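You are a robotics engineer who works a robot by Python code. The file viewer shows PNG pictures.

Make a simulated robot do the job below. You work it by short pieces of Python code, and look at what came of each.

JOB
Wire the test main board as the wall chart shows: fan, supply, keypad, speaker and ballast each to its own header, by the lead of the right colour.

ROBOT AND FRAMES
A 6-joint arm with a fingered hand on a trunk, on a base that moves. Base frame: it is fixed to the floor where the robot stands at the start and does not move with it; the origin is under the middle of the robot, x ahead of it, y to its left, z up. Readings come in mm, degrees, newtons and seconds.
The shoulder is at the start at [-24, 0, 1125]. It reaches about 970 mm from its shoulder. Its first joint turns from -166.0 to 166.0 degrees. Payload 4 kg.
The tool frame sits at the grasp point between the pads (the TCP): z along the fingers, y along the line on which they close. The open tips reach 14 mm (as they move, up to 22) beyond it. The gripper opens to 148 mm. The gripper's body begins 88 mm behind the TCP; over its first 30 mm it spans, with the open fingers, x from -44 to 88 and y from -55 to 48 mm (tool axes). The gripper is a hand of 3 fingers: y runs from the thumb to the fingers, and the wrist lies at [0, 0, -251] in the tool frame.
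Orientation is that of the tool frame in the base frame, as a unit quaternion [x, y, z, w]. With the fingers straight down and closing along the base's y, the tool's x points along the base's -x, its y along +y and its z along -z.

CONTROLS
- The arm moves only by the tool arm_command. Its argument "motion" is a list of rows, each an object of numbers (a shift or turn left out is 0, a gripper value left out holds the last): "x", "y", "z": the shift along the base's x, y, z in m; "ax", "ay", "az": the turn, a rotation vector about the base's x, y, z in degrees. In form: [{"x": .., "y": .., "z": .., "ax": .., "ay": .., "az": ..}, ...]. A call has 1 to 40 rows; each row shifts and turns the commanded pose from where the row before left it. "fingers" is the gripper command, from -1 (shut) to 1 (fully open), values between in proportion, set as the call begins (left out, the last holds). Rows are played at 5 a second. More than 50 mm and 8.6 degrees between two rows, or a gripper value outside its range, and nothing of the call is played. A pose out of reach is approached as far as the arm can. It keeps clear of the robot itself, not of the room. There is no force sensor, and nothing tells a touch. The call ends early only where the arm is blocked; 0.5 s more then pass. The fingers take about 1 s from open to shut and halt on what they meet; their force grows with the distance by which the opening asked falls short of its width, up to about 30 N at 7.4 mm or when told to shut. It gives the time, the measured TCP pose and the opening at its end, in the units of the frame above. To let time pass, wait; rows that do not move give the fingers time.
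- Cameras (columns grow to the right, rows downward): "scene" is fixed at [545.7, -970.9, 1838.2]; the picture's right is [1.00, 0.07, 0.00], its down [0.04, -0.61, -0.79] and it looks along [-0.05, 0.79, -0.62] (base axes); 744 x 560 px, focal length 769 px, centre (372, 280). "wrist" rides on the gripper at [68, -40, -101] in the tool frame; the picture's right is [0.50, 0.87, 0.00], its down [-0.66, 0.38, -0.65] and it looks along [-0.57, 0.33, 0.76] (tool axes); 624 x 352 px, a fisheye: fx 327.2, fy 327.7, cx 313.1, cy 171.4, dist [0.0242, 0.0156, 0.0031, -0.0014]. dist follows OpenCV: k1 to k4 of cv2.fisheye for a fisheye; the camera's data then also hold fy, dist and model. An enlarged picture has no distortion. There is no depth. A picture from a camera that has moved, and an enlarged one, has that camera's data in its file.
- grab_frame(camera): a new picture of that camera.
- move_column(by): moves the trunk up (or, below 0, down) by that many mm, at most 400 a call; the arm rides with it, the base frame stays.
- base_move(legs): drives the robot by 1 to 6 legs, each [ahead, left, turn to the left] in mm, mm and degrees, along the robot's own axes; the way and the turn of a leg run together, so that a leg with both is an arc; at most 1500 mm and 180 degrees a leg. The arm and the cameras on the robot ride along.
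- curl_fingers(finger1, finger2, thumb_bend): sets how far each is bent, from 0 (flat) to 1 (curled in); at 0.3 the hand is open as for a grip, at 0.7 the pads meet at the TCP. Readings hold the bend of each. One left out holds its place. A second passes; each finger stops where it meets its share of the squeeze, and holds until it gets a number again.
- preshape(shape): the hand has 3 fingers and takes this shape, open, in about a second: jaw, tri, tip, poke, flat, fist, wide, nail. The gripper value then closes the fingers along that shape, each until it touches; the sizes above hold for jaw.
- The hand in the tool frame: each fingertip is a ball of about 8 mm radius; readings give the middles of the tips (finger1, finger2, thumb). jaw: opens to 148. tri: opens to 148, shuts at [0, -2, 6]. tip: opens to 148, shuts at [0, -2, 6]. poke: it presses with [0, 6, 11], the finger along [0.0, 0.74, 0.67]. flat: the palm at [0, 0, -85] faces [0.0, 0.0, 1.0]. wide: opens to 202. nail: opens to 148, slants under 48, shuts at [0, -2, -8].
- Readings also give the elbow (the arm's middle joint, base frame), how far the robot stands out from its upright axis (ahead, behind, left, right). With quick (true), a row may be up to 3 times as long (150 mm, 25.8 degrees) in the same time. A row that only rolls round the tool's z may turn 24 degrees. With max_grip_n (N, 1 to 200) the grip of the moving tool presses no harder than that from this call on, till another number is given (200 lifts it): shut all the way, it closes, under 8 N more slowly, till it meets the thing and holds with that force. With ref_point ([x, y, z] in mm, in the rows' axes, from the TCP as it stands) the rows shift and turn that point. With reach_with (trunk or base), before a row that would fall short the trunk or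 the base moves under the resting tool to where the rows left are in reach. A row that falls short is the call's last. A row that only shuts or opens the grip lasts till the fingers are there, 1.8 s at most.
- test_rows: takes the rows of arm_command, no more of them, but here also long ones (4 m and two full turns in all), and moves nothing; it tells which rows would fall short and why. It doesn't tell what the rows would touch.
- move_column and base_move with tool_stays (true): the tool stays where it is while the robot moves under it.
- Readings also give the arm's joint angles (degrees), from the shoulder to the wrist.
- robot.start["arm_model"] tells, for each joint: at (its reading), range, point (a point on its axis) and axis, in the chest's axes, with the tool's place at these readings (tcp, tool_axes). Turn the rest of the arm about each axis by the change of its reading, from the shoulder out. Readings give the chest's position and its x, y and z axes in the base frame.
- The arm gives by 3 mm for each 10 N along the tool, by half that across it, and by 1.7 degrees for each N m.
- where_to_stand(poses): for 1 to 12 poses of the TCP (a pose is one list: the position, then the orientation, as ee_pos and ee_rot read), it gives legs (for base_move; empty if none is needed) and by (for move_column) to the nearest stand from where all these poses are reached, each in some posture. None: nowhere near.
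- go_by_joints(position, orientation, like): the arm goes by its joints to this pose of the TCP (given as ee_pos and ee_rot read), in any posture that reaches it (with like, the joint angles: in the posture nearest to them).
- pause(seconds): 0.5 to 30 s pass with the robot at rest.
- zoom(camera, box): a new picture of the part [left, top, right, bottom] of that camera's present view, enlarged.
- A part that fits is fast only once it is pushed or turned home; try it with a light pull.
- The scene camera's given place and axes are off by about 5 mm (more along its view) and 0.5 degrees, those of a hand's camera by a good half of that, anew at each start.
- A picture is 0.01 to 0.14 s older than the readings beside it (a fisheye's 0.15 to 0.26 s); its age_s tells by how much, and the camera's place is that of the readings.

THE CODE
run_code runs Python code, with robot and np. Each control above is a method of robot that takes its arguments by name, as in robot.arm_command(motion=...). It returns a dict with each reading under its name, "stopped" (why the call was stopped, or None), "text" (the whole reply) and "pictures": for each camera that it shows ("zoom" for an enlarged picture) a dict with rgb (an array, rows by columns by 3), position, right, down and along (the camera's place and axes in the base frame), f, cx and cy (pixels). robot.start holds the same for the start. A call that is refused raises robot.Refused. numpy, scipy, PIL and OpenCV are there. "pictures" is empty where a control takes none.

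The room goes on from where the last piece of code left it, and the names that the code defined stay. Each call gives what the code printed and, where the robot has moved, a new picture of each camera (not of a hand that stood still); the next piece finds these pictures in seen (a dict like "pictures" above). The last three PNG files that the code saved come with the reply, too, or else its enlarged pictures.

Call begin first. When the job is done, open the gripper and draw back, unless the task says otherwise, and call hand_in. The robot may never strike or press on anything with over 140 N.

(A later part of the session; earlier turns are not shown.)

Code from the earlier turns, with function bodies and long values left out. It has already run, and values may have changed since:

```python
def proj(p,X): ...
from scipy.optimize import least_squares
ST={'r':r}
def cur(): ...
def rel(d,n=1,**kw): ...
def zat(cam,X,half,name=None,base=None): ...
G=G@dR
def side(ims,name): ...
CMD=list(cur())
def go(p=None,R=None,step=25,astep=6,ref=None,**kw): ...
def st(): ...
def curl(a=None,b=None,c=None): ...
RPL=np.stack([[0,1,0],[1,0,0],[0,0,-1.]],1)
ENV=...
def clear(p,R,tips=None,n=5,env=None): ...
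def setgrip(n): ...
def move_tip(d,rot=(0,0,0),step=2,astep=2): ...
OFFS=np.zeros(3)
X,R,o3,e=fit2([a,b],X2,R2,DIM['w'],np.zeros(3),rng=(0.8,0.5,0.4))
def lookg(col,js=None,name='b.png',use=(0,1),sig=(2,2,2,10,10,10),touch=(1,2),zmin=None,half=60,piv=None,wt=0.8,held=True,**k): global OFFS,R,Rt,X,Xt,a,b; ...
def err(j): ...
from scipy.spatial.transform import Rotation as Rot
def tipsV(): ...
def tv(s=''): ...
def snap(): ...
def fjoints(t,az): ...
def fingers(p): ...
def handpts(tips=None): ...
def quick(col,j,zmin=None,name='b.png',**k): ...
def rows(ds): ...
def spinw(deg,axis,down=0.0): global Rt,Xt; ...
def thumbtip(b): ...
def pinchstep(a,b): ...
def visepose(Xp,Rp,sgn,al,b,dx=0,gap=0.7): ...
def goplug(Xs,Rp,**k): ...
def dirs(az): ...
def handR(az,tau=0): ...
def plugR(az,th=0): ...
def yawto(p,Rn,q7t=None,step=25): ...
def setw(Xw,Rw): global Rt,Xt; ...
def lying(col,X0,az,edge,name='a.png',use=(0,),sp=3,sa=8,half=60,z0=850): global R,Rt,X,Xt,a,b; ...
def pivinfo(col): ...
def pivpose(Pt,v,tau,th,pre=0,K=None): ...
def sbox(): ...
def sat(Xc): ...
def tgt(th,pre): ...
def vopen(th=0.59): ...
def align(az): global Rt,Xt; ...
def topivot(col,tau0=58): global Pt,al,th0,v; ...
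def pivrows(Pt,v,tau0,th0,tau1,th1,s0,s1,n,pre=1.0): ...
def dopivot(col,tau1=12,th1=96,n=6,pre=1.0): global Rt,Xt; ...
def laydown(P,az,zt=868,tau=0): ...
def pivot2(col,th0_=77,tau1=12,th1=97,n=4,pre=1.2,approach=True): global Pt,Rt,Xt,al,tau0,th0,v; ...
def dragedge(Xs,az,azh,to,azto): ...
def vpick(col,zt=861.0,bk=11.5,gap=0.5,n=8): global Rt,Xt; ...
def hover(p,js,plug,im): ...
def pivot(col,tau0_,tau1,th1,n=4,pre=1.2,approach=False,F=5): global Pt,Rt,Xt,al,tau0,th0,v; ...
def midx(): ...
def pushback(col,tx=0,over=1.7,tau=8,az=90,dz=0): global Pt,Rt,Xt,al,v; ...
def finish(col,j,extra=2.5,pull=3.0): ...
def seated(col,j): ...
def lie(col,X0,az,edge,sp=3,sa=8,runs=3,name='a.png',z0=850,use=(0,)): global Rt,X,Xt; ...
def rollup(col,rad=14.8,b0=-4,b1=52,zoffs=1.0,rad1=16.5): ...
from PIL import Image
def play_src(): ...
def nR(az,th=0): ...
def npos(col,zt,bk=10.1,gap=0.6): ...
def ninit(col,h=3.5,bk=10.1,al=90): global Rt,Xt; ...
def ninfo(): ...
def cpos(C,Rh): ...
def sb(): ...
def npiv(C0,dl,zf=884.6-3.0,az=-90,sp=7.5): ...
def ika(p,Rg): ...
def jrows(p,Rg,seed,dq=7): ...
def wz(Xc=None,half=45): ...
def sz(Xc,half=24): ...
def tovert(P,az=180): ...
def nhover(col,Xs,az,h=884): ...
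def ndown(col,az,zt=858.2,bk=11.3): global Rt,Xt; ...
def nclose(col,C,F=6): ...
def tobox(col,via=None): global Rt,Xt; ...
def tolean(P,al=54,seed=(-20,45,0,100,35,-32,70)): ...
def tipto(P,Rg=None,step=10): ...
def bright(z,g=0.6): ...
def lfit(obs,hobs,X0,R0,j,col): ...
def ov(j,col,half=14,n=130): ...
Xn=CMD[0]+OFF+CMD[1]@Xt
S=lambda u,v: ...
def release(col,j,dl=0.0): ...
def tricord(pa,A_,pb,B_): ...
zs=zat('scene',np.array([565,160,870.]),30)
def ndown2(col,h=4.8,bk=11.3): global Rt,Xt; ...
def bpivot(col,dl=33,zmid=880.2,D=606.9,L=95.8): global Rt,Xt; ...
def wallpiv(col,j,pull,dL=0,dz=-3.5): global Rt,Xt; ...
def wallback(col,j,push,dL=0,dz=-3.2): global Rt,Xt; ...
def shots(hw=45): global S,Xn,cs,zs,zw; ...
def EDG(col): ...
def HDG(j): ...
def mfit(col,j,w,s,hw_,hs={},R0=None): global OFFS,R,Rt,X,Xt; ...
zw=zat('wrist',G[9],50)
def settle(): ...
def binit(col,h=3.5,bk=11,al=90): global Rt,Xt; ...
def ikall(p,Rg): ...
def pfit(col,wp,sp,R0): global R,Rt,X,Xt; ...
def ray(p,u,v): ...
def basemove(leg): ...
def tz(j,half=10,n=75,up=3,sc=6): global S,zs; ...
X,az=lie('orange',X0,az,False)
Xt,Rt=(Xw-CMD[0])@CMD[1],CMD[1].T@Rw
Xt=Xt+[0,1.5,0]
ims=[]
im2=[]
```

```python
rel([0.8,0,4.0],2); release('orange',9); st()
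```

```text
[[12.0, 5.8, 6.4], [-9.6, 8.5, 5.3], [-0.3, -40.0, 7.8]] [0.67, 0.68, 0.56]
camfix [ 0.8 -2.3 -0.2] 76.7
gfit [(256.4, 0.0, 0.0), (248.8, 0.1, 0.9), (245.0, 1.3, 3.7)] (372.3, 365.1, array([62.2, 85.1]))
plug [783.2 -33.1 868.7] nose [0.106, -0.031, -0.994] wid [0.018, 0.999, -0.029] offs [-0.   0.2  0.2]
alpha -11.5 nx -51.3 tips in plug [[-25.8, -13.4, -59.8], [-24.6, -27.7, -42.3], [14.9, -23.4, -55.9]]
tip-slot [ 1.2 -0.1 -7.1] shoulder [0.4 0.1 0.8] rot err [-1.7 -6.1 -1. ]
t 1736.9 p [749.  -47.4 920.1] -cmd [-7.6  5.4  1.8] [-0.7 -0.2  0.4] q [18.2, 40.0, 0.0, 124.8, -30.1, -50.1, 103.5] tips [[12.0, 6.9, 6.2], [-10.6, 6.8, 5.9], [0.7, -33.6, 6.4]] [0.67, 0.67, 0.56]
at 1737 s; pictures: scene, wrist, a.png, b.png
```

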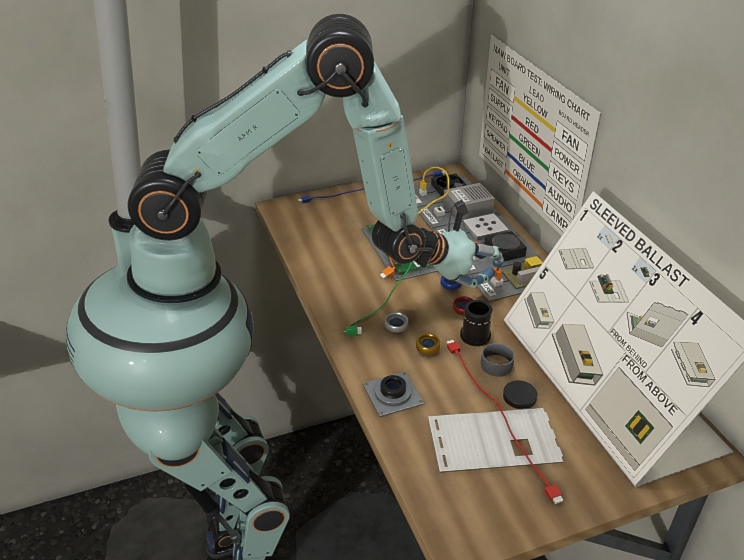

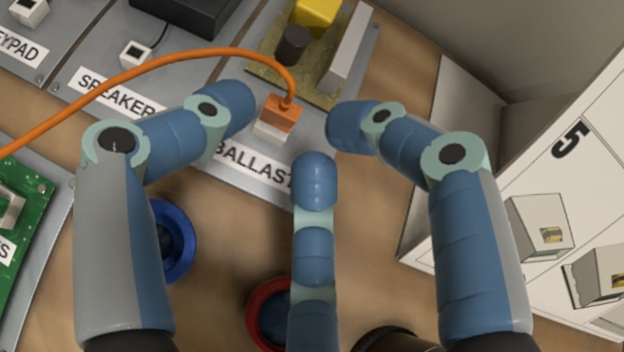

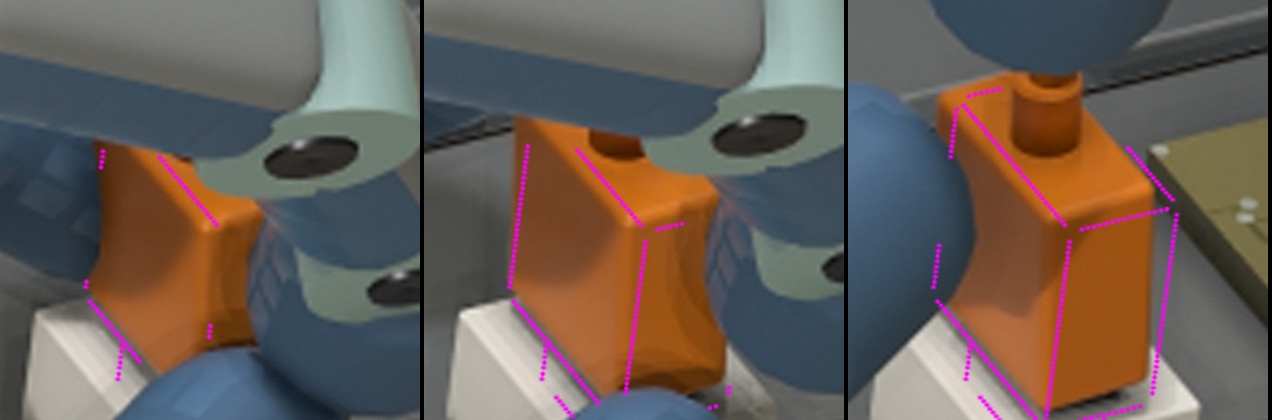

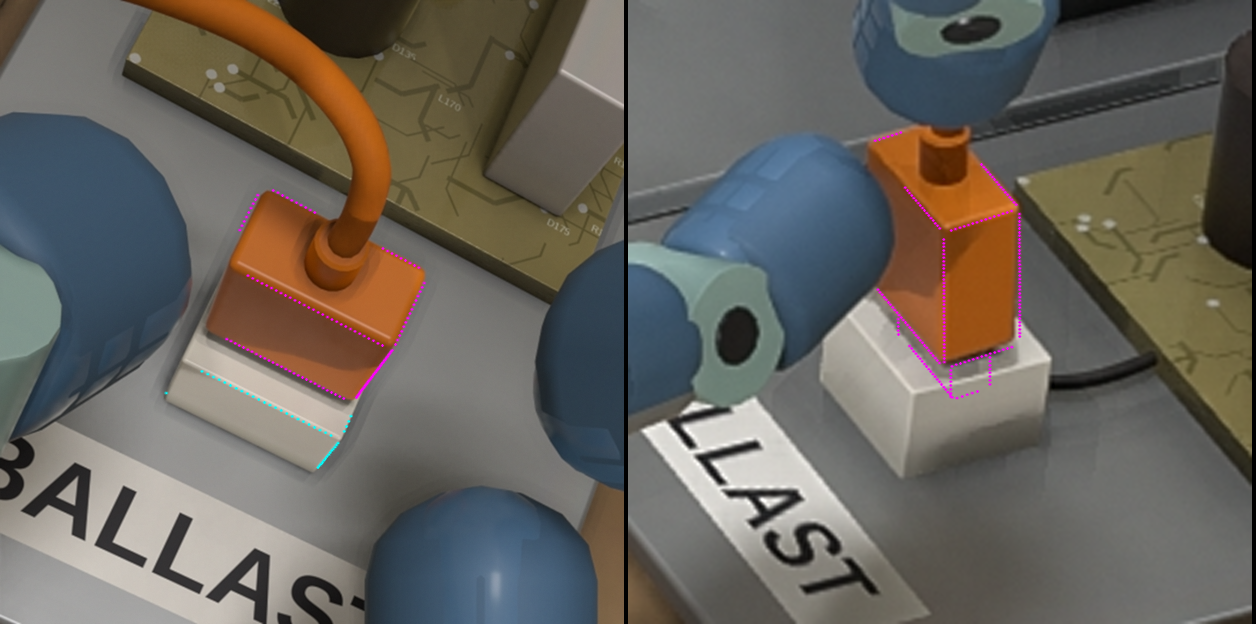

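```python
go(CMD[0]+[-10,-5,35],None,step=10); go(CMD[0]+[0,0,50],None,step=12)
tovert([735,-25,1010],az=180); go([770,-33,990],handR(-135,0),step=15,astep=7); go([785,-35,960],handR(-90,0),step=15,astep=7)
setgrip(6); curl(0.66,0.66,0.57); curl(0.70,0.70,0.57); settle(); st(); OFF=np.array([-7,5,5.])
go(G[9]+[-1,0,13+28]-OFF,handR(-90,0),ref=[0,-12,6],step=8); settle()
setw(X,R); lookg('orange',js=[9],sig=(1.5,1.5,1.5,3,3,3),runs=3,held=False); st()
```

```text
[ 20.  27.   0. 127. -38. -42. 113.] [ 8. 33.  0. 85.  1. 57. 81.] 18 path [[754.0, -70.0, 997.0], [768.0, -101.0, 983.0], [772.0, -118.0, 976.0], [768.0, -117.0, 976.0], [759.0, -98.0, 983.0], [746.0, -64.0, 999.0]]
None
t 1750.5 p [777.1 -31.3 965. ] -cmd [-7.9  3.7  5. ] [0.3 0.  0.6] q [7.5, 42.6, 0.0, 75.2, 1.1, 56.7, -9.1] tips [[8.1, 4.6, 5.6], [-8.3, 6.1, 6.2], [0.7, -33.6, 6.4]] [0.7, 0.69, 0.56]
camfix [ 0.6  0.3 -0.6] 63.7
gfit [(342.5, 0.0, 0.0), (330.5, 0.6, 3.2), (330.0, 0.3, 3.6)] (583.4, 566.4, array([75.5, 98.7]))
plug [782.3 -33.4 869.5] nose [0.058, 0.0, -0.998] wid [-0.007, 1.0, -0.0] offs [-0.1  0.1  0. ]
alpha -3.4 nx -0.2 tips in plug [[7.0, 20.3, -38.3], [-9.4, 21.8, -37.5], [-0.5, -17.8, -39.7]]
tip-slot [-0.1 -0.2 -6.3] shoulder [-0.5 -0.2  1.7] rot err [ 0.  -3.3  0.4]
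t 1752.8 p [794.7 -35.1 915. ] -cmd [-6.1  3.1  5.2] [0.3 0.  0.6] q [7.5, 49.3, 0.0, 70.9, 1.1, 54.3, -9.2] tips [[8.1, 4.6, 5.6], [-8.3, 6.1, 6.2], [0.7, -33.6, 6.4]] [0.7, 0.69, 0.56]
at 1753 s; pictures: scene, wrist, b.png
```

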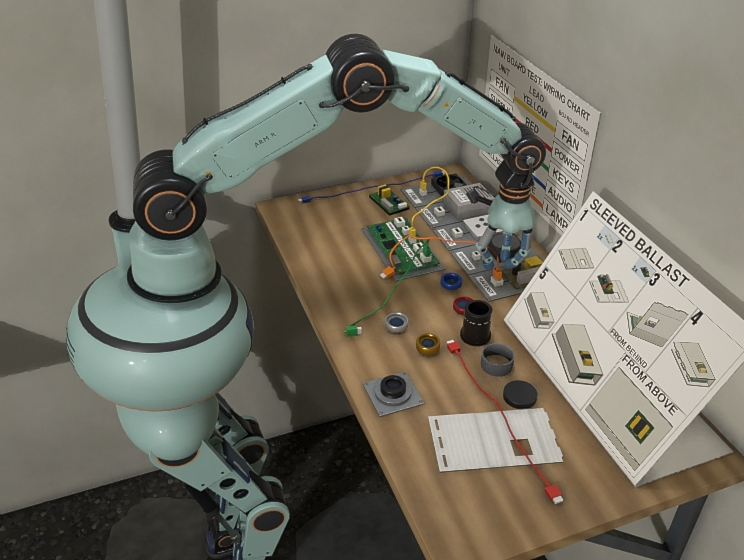

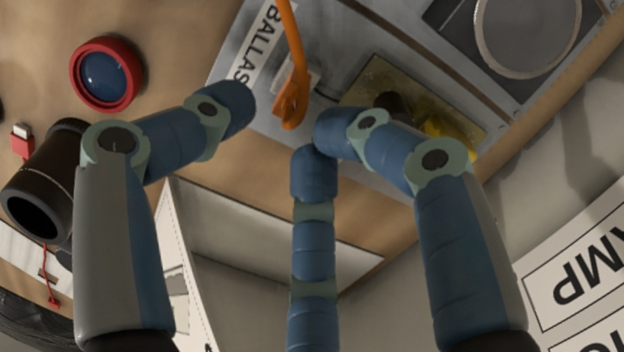

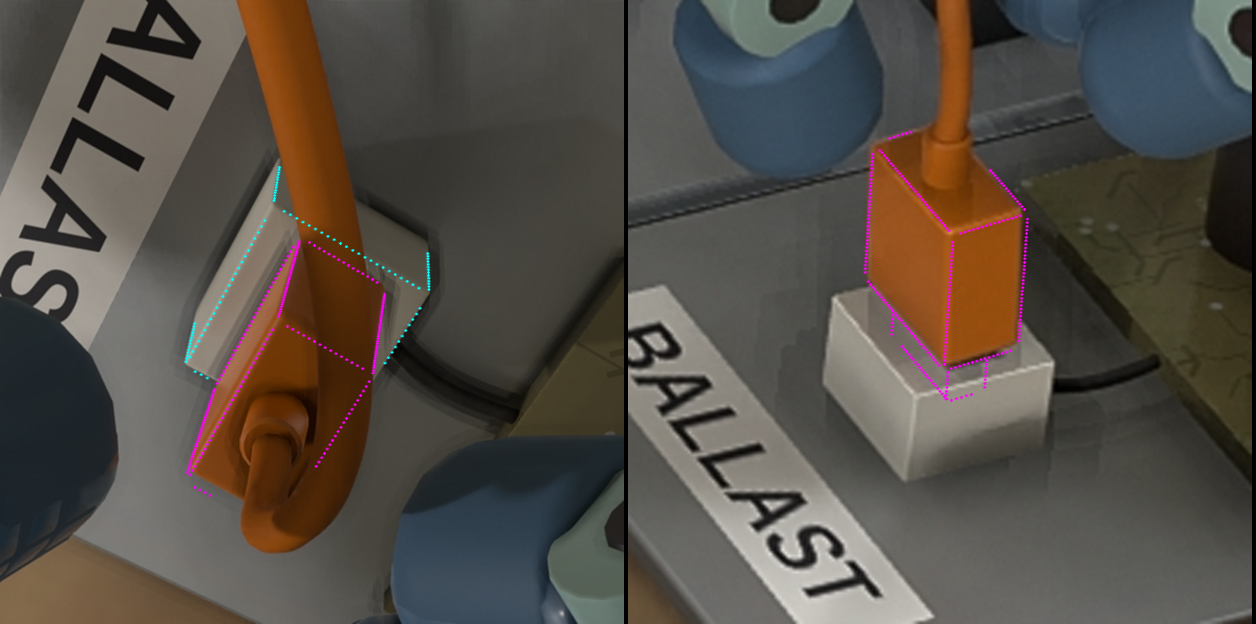

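```python
def tp(): 
    t=(np.array([[7.5,4.7,6],[-7.5,4.7,6],[0,tipsV()[2][1],6.3]])-Xt)@Rt; print('tips nominal in plug',t.round(1).tolist()); return t
t=tp(); Xw=CMD[0]+CMD[1]@Xt; Rw=CMD[1]@Rt
C=Xw+Rw@np.array([0,0,-13.0]); Rg=handR(-90,0)
go(C,Rg,ref=[0,-7.5-4,6],step=6); curl(None,None,0.61); go(C,Rg,ref=[0,-7.5-0.3,6],step=2); Xt,Rt=(Xw-CMD[0])@CMD[1],CMD[1].T@Rw; settle(); ims=[snap(),ov(9,'orange',n=170)]
r=curl(0.70,0.70,0.75); print(r['fingertips']); settle(); ims+=[snap(),ov(9,'orange',n=170)]; side(ims,'a.png')
lookg('orange',js=[9],sig=(1,1,1,3,3,3),runs=2); tp()
```

```text
tips nominal in plug [[6.4, 20.4, -37.9], [-8.6, 20.5, -37.8], [-1.2, -17.8, -39.8]]
[[8.3, 4.3, 7.1], [-7.0, 3.9, 6.2], [0.1, -17.4, 7.2]]
camfix [ 1.4 -0.4  0.2] 17.9
gfit [(190.2, 0.0, 0.0), (190.0, 0.1, 0.3)] (381.1, 378.6, array([22.6, 54.2]))
plug [781.8 -32.8 869.1] nose [0.112, -0.036, -0.993] wid [-0.023, 0.999, -0.039] offs [-0.2  0.2  0.1]
alpha -6.6 nx -2.4 tips in plug [[5.5, 13.7, -12.8], [-8.4, 12.7, -11.8], [-0.6, -9.1, -11.7]]
tip-slot [-0.1  0.1 -6.7] shoulder [-1.   0.4  1.2] rot err [-2.1 -6.4  1.4]
tips nominal in plug [[6.1, 13.7, -12.5], [-8.9, 13.5, -11.9], [-1.1, -8.8, -14.5]]
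at 1758 s; pictures: scene, wrist, a.png, b.png
```

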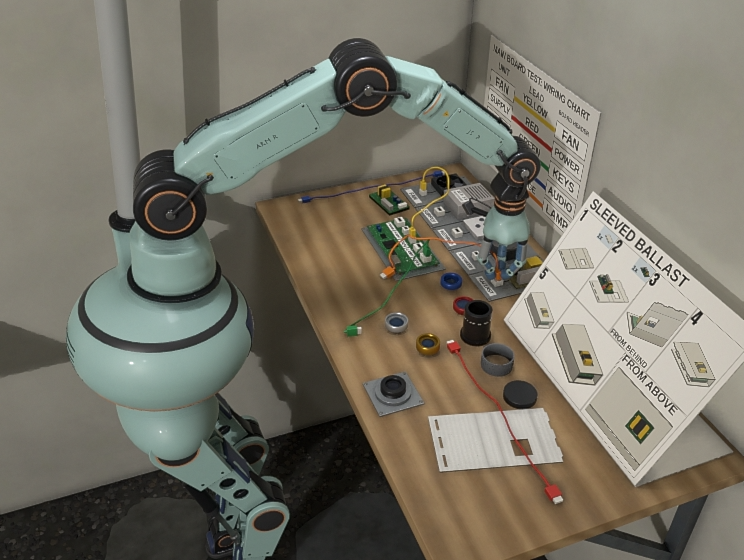

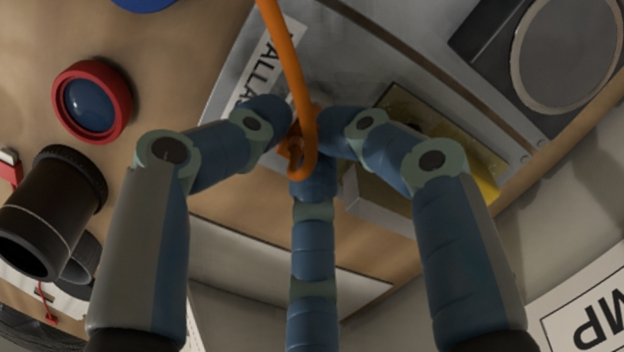

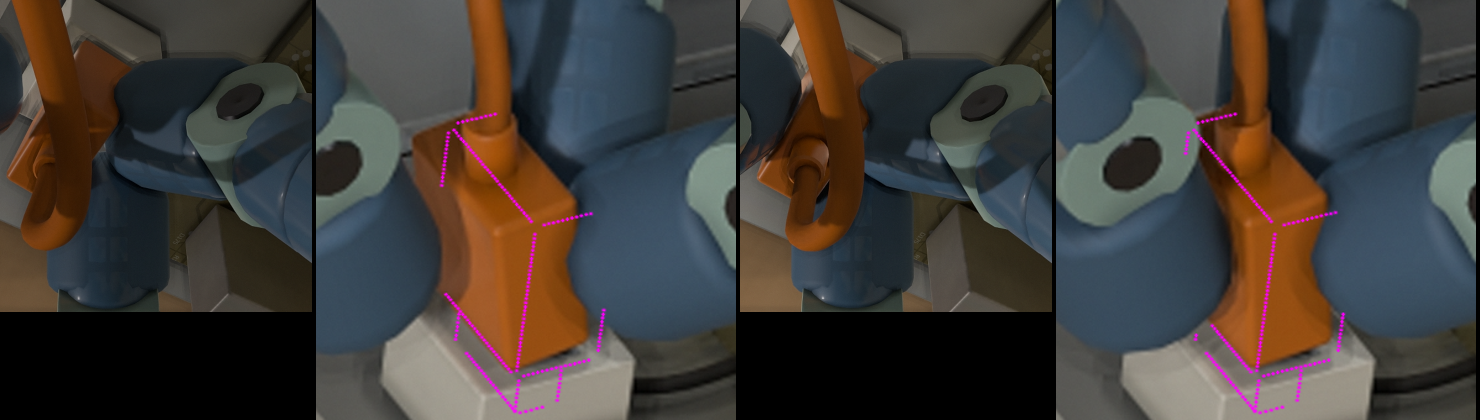

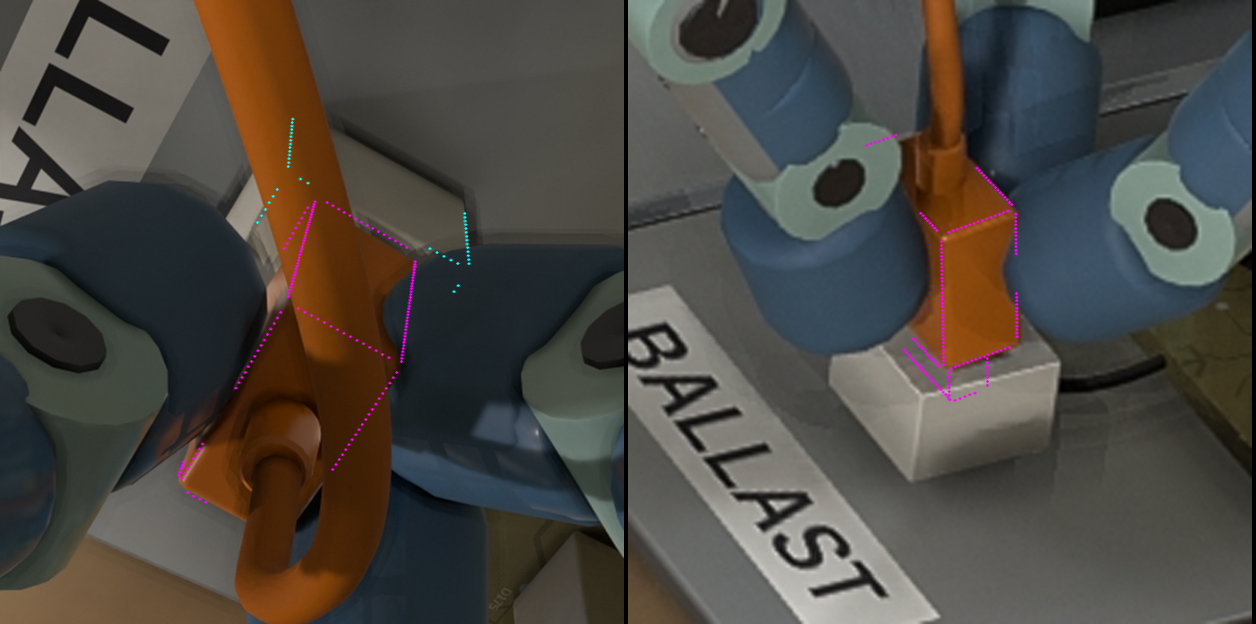

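```python
rel([1.0,0,0]); curl(None,None,0.62); rel([1.2,1.4,0.3]); settle(); r=curl(0.70,0.70,0.75); print(r['fingertips']); rel([0.6,0,0]); settle()
setw(G[9]+[0,0,0.8],RPL); lookg('orange',js=[9],sig=(1,1,1,3,3,3),runs=3); tp()
```

```text
[[6.7, 4.7, 5.6], [-8.0, 4.7, 7.3], [0.2, -19.1, 8.9]]
camfix [ 1.7 -0.7  0.3] 15.4
gfit [(221.2, 0.0, 0.0), (220.9, 0.2, 0.4), (220.3, 0.2, 0.7)] (437.5, 432.1, array([28.9, 63.2]))
plug [782.4 -33.1 869.1] nose [0.012, -0.089, -0.996] wid [0.03, 0.996, -0.088] offs [-0.2  0.2  0.1]
alpha -0.7 nx -5.3 tips in plug [[7.5, 12.4, -14.5], [-6.5, 13.1, -14.0], [-0.3, -10.2, -11.8]]
tip-slot [-0.3 -0.6 -6.7] shoulder [-0.4  0.1  1.2] rot err [-5.1 -0.7 -1.7]
tips nominal in plug [[7.7, 13.4, -15.1], [-7.2, 13.9, -13.7], [-0.7, -10.1, -14.3]]
at 1764 s; pictures: scene, wrist, b.png
```

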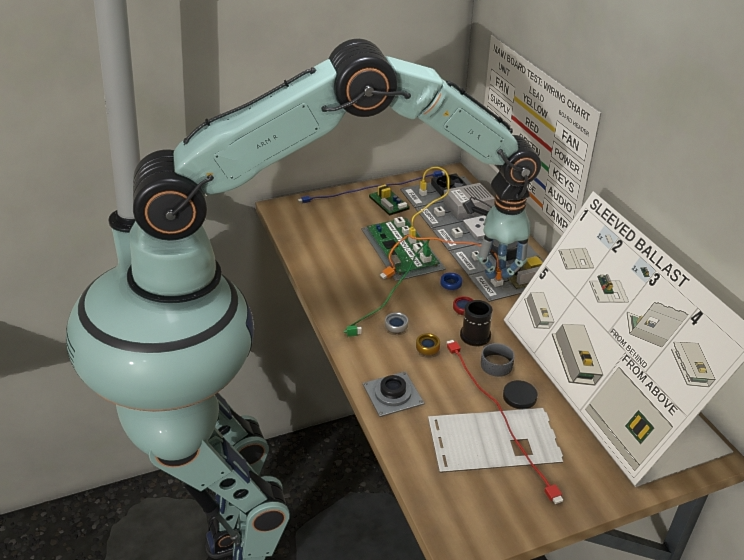

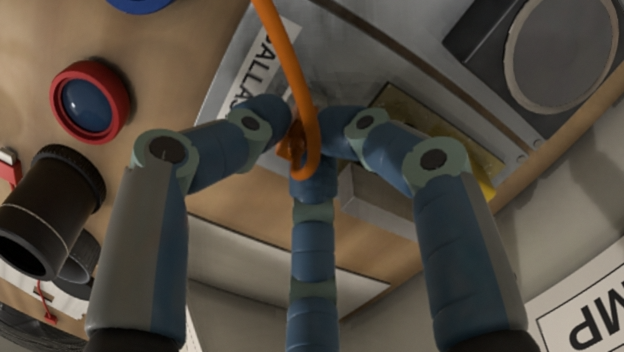

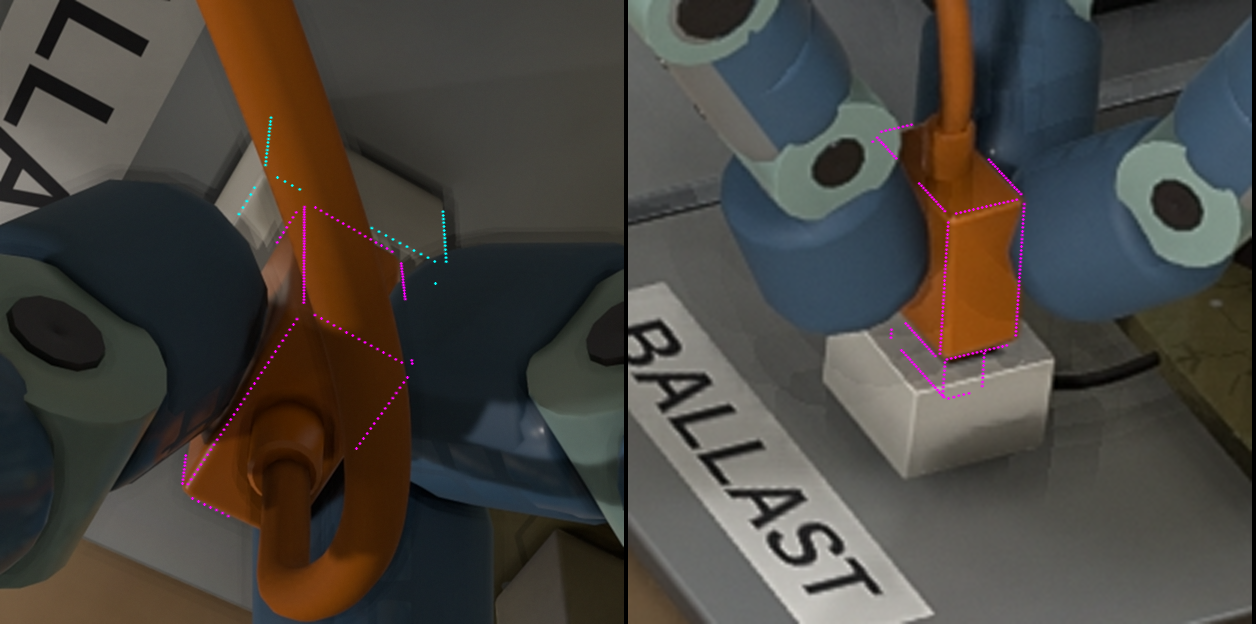

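```python
setgrip(20); r=curl(0.70,0.70,0.75); print(r['fingertips']); rel([-1.2,-0.6,0]); settle(); ims=[ov(9,'orange',n=170)]
for dz in (3,3,8):
    rel([0,0,dz],2); settle(); print(cur()[0]-CMD[0],ST['r']['fingertips']); ims.append(ov(9,'orange',n=170))
side(ims,'a.png'); Xt=Xt+[0,1.5,0]; lookg('orange',js=[9],sig=(1,1.2,1.5,3,3,3),runs=3); tp(); print(err(9)); ENV.pop('p9',None)
```

```text
[[7.1, 5.6, 5.6], [-7.0, 5.3, 7.2], [-0.4, -14.5, 8.5]]
[-8.1  5.9  2.7] [[7.3, 4.9, 5.6], [-7.8, 5.0, 6.0], [-0.6, -15.9, 7.7]]
[-7.1  4.8  5.3] [[7.3, 4.9, 5.6], [-7.1, 5.4, 6.4], [-0.6, -15.9, 7.7]]
[-6.5  4.3  4.5] [[7.3, 4.9, 5.6], [-7.1, 5.4, 6.4], [-0.6, -15.9, 7.7]]
camfix [0.5 0.1 1.3] 80.6
gfit [(187.5, 0.0, 0.0), (187.0, 0.8, 1.7), (184.5, 1.4, 6.3)] (418.3, 395.6, array([21.9, 49.2]))
plug [786.1 -30.9 880.1] nose [-0.004, -0.084, -0.996] wid [0.12, 0.989, -0.084] offs [-0.4 -0.  -0.3]
alpha 0.2 nx -5.1 tips in plug [[5.9, 8.4, -19.0], [-8.2, 10.7, -17.0], [-4.4, -11.3, -16.2]]
tip-slot [3.2 1.6 4.3] shoulder [ 3.2  2.3 12.2] rot err [-4.8 -0.1 -6.9]
tips nominal in plug [[6.1, 8.1, -18.6], [-8.7, 10.1, -17.3], [-3.9, -11.3, -17.6]]
(array([3. , 1.6, 4.1]), array([-4.8, -0.1, -6.9]))
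at 1771 s; pictures: scene, wrist, a.png, b.png
```

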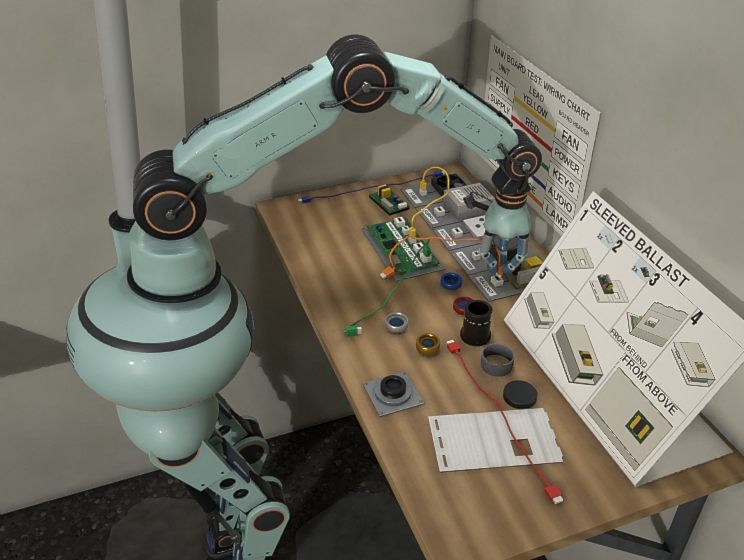

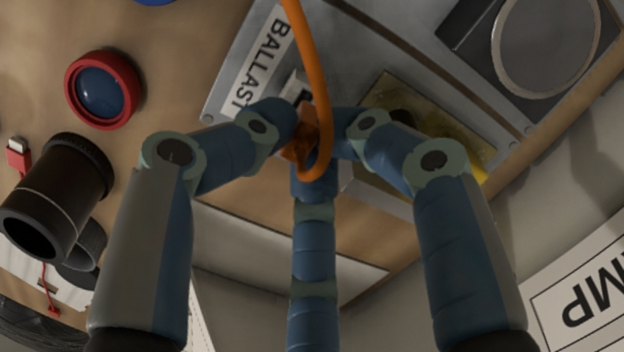

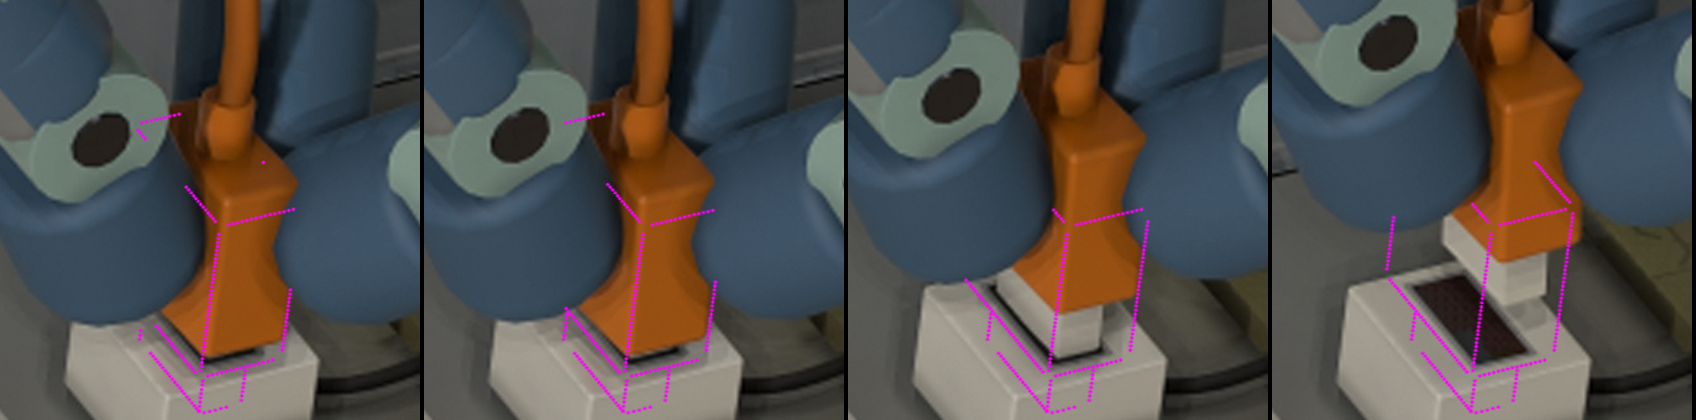

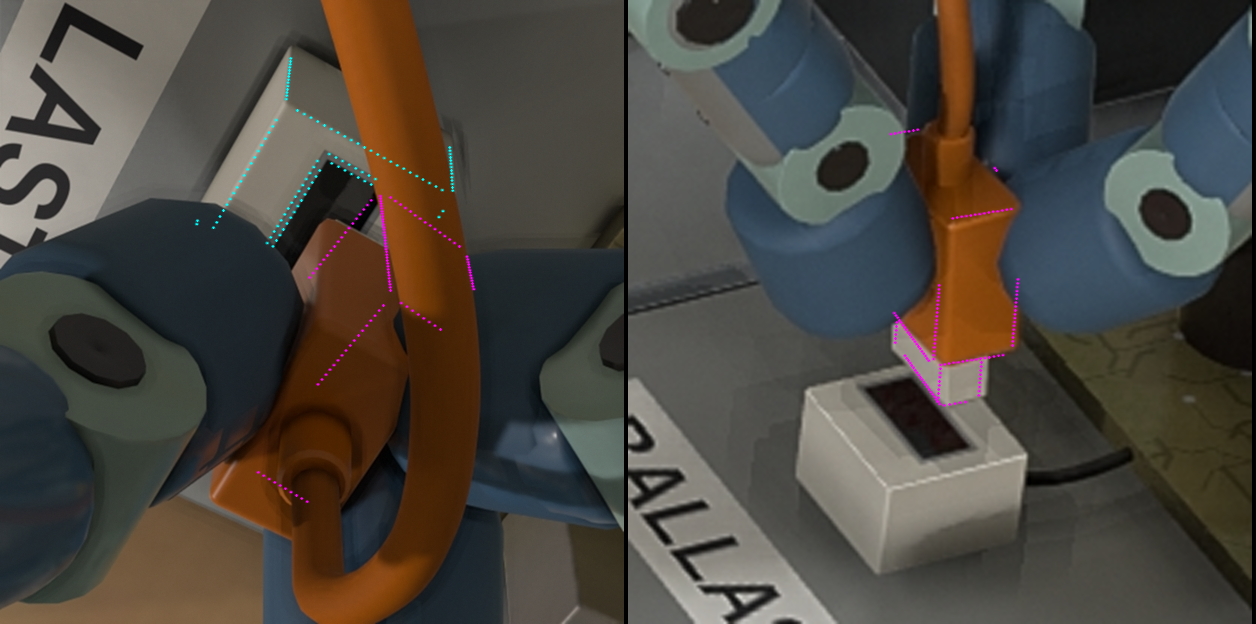

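```python
Rt=handR(-90,0).T@Rot.from_rotvec(np.radians([-4,0,0])).as_matrix()@RPL; Xt=np.array([-0.3,-5.2,6])+Rt@[0,0,14.3]
Rg=handR(-90,0); print(clear(G[3]-Rg@Xt,Rg,n=6))
tipto([783,-33,955],Rg,step=10); tipto([740,60,965],step=12); tipto([690,118,950],step=12); settle(); st()
z=zat('scene',np.array([660,90,900.]),90); Image.fromarray(z['rgb']).save('a.png')
```

```text
[('f3.0', 'h3', 4.2), ('f2.0', 'h3', 5.4), ('f1.0', 'p2', 5.9), ('f1.1', 'p2', 6.1), ('f1.0', 'h3', 6.2), ('f2.0', 'p4', 6.2)]
t 1778.3 p [694.9 118.6 979. ] -cmd [-7.3  3.8  5.8] [0.3 0.  0.6] q [-7.8, 30.1, 0.0, 96.9, -0.8, 47.5, 7.2] tips [[7.3, 4.9, 5.6], [-6.8, 4.3, 5.7], [-0.6, -15.9, 7.7]] [0.7, 0.7, 0.68]
at 1778 s; pictures: scene, wrist, a.png
```

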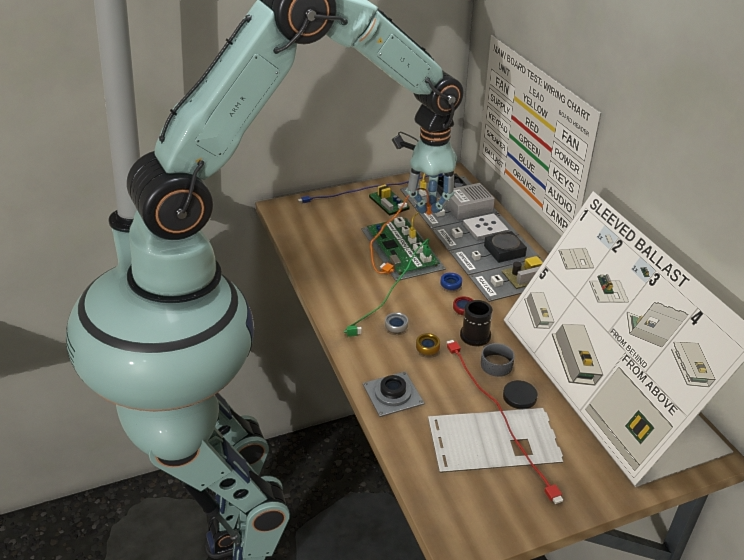

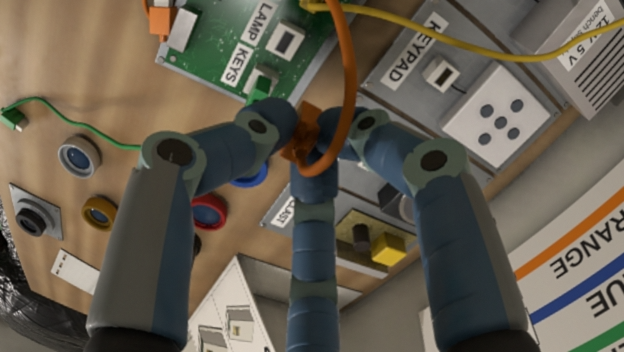

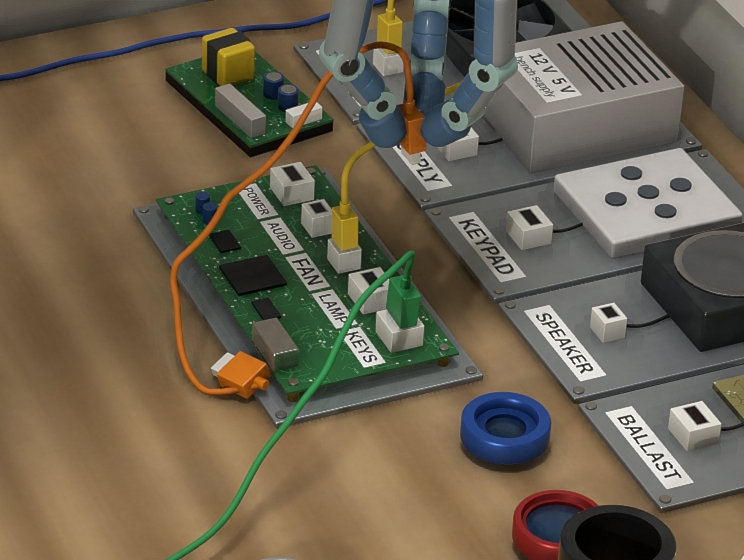

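```python
tipto(G[3]+[0,-2,45],step=10); tipto(G[3]+[0,0,7],step=8); settle(); st(); shots(45)
```

```text
t 1781.5 p [677.4 121.7 911.6] -cmd [-7.4  6.   4. ] [0.3 0.  0.6] q [-8.1, 34.7, 0.0, 102.1, -1.0, 37.7, 7.8] tips [[7.3, 4.9, 5.6], [-6.8, 4.3, 5.7], [-0.6, -15.9, 7.7]] [0.7, 0.7, 0.68]
at 1782 s; pictures: scene, wrist, a.png, b.png
```

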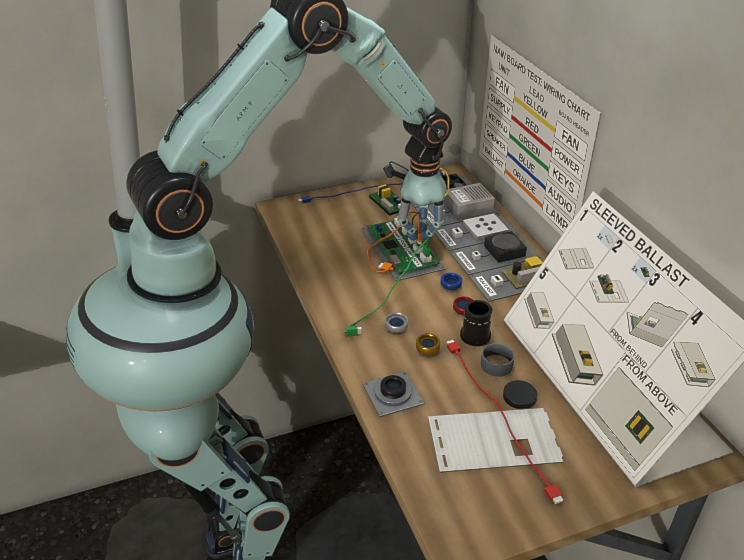

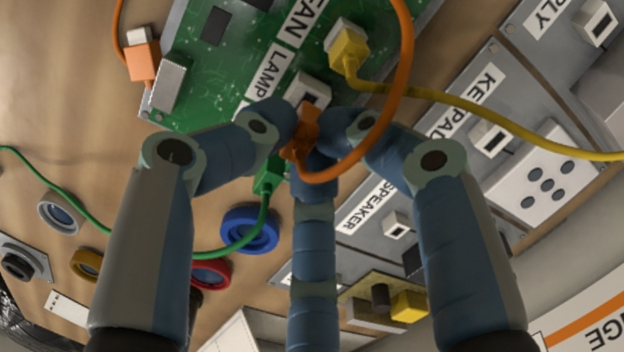

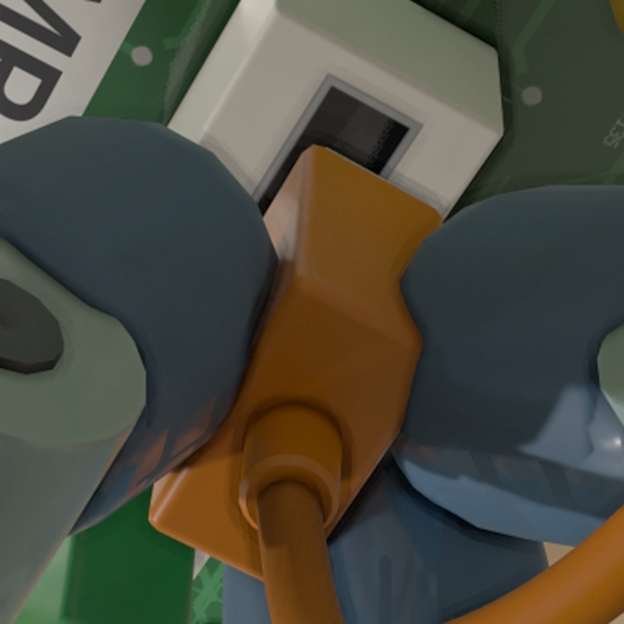

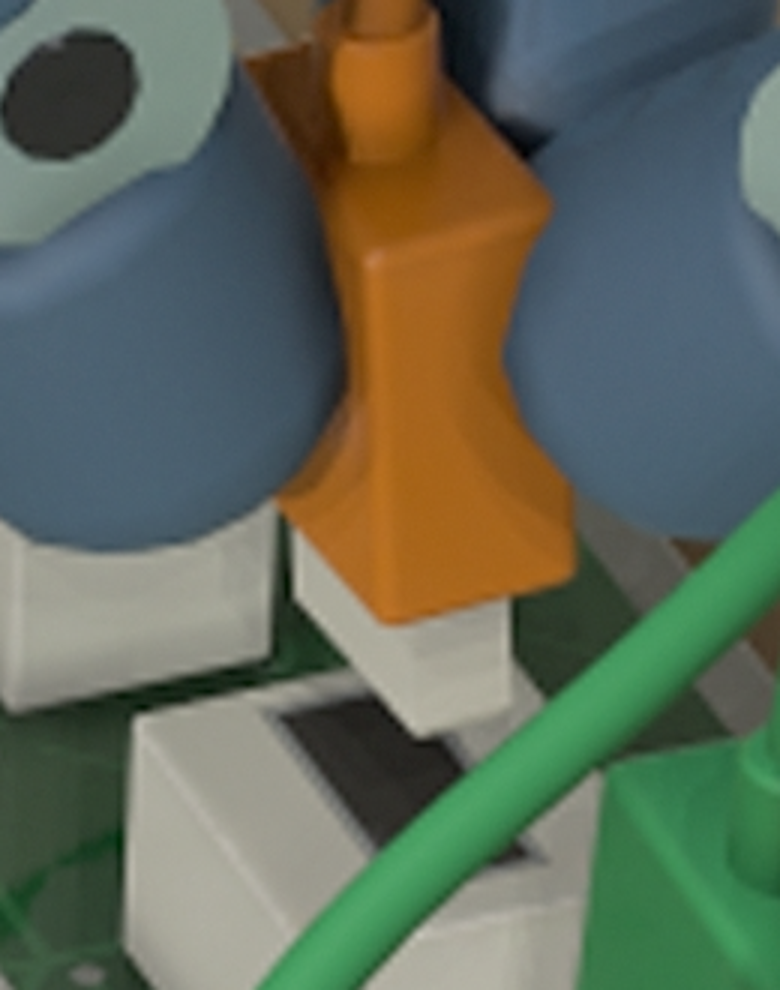

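```python
def pfit(col,wp,sp,R0,j=None,wh=(),sh=()):
    global Xt,Rt,X,R,OFFS
    def res(p,A_,u,s_): sc=p['f']/((A_-p['position'])@p['along']); return list((proj(p,A_)[0]-u)/sc/s_)
    def f(v):
        X2=Xn+v[:3]; R2=Rot.from_rotvec(np.radians(v[3:6])).as_matrix()@R0; r_=[]
        for P,u in wp: r_+=res(zw,X2+R2@np.array(P,float)-v[6:9],u,.25)
        for P,u in sp: r_+=res(zs,X2+R2@np.array(P,float)-v[9:12],S(*u),.3)
        for P,u in wh: r_+=res(zw,G[j]+P-v[6:9],u,.2)
        for P,u in sh: r_+=res(zs,G[j]+P-v[9:12],S(*u),.25)
        return np.r_[r_,v[:3]/5,v[3:6]/15,v[6:9]/1.3,v[9:12]/0.4]
    s=least_squares(f,np.zeros(12)); v=s.x; X=Xn+v[:3]; R=Rot.from_rotvec(np.radians(v[3:6])).as_matrix()@R0; OFFS=np.zeros(3)
    print('res',s.fun[:-12].round(1),'cam',v[6:].round(1)); Xt=(X-v[6:9]-zw['tool'][0])@zw['tool'][1]; Rt=zw['tool'][1].T@R
    print('X',X,'tips',((tipsV()-Xt)@Rt).round(1).tolist(),'alpha',round(pivinfo(col)[2],1))
    if j is not None: print('err',err(j))
pfit('orange',[([9.45,-4.85,-0.2],(313,147)),([9.45,4.85,-0.2],(441,212)),([9.4,-4.8,-20],(300,275)),([-9.45,-4.85,-20],(151,520))],
 [([-9.4,-4.8,-20],(373,260)),([-9.4,-4.8,-0.2],(392,622)),([-9.4,4.8,-0.2],(573,575)),([-9.4,4.8,-20],(549,203)),([-6.5,-2.5,8],(418,738)),([-6.5,2.5,8],(512,703)),([6.5,-2.5,8],(296,598))],RPL,3,
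 [([-3.2,7.2,0],(333,87)),([3.2,7.2,0],(409,127)),([-8.8,9.8,-.2],(277,8)),([8.8,9.8,-.2],(501,133))],[([-3.2,7.2,0],(280,716)),([3.2,-7.2,0],(533,857)),([-8.8,9.8,-.2],(135,718))])
```

```text
res [ 0.2 -2.3  1.4 -0.2 -0.4  0.5 -1.6  1.3 -1.3 -1.3 -0.9  1.   1.3 -0.4  1.8 -1.1 -0.5  0.2  0.7  1.1 -0.   0.7 -0.5 -1.1  0.8 -0.   0.6  1.5 -0.6  0.3 -1.2
 -0.  -0.1  0.4  0.3 -0.8] cam [-0.2 -0.4  2.6 -0.   0.1  0.1]
X [671.8 119.3 892.7] tips [[7.9, 11.8, -16.4], [-6.2, 11.2, -15.2], [0.1, -9.1, -15.1]] alpha 4.7
err (array([-0.2, -0.1,  7.4]), array([-4.4, -3.7,  0.6]))
at 1782 s; pictures: none, as the robot has not moved
```

```python
move_tip([0.2,0.1,-2.5],(4.0,3.5,-0.6)); settle(); print(cur()[0]-CMD[0]); rel([0,0,-3]); settle(); print(cur()[0]-CMD[0])
im,P=tz(3,n=90,sc=5); Image.fromarray(im).save('a.png'); side([wz(G[3]+[0,0,6])],'b.png')
for nm,d in dict(o=[0,0,0],D=[1,0,0],L=[0,1,0],z=[0,0,1],sl=[-3.2,7.2,0],sr=[3.2,-7.2,0],tl=[-2.5,-6.5,0],tr=[2.5,-6.5,0],tf=[-2.5,6.5,0]).items(): print(nm,P(G[3]+d))
```

```text
[-8.2  4.3  5.6]
[-7.6  6.2  5.6]
o [451. 544.]
D [485. 536.]
L [436. 524.]
z [452. 513.]
sl [236. 424.]
sr [667. 664.]
tl [463. 693.]
tr [633. 655.]
tf [270. 433.]
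at 1784 s; pictures: scene, wrist, a.png, b.png
```

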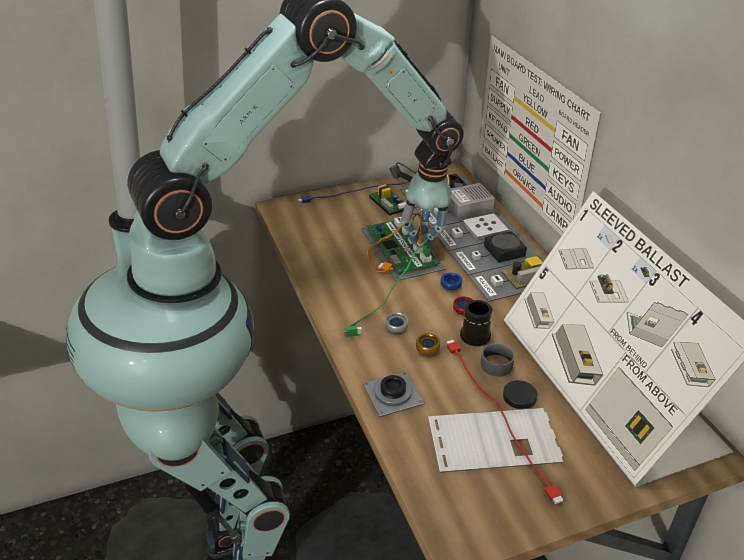

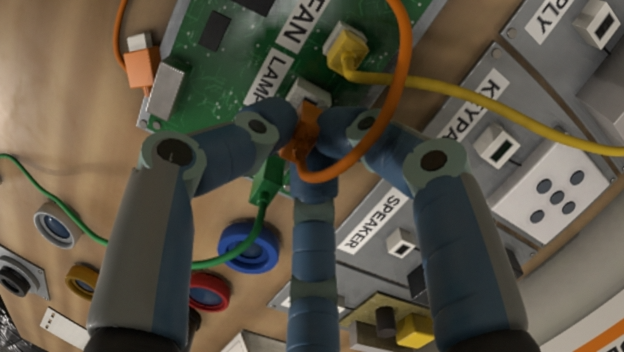

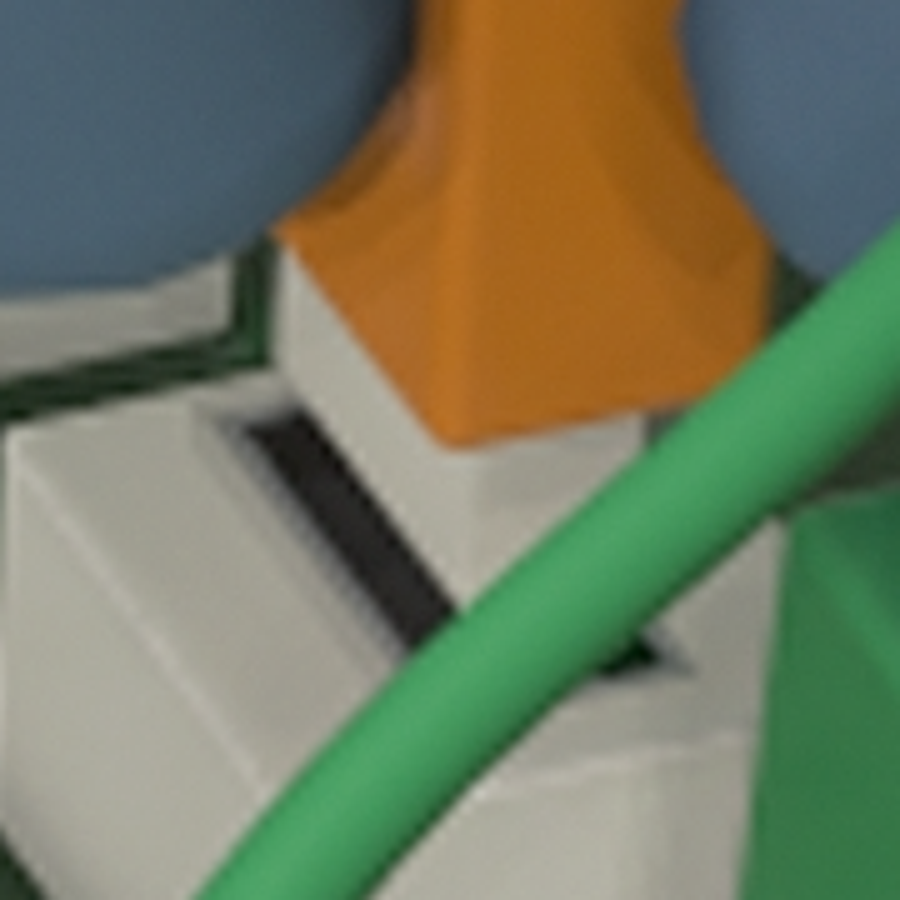

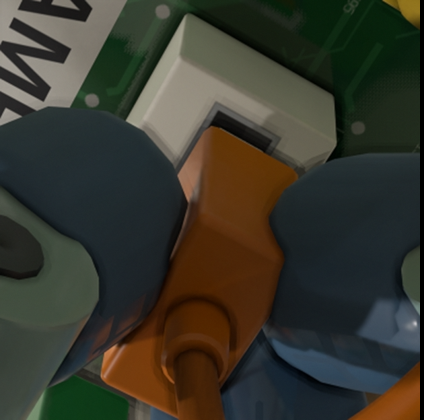

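```python
ims=[]
for dz in (3.5,2,2,2):
    rel([0,0,-dz]); settle(); print(cur()[0]-CMD[0],ST['r']['fingertips']); ims.append(ov(3,'orange',n=170))
side(ims,'a.png')
```

```text
[-7.4  4.4  6.3] [[7.3, 4.9, 5.6], [-6.8, 4.3, 5.7], [-0.6, -15.9, 7.7]]
[-7.2  6.   6.7] [[7.0, 4.3, 6.2], [-6.8, 4.3, 5.7], [-0.6, -15.9, 7.7]]
[-7.1  4.8  7.5] [[7.0, 4.3, 6.2], [-6.8, 4.3, 5.7], [-0.6, -15.9, 7.7]]
[-8.   4.6  6.3] [[7.2, 7.4, 5.9], [-7.9, 7.8, 6.7], [-0.9, -13.9, 7.1]]
at 1789 s; pictures: scene, wrist, a.png
```

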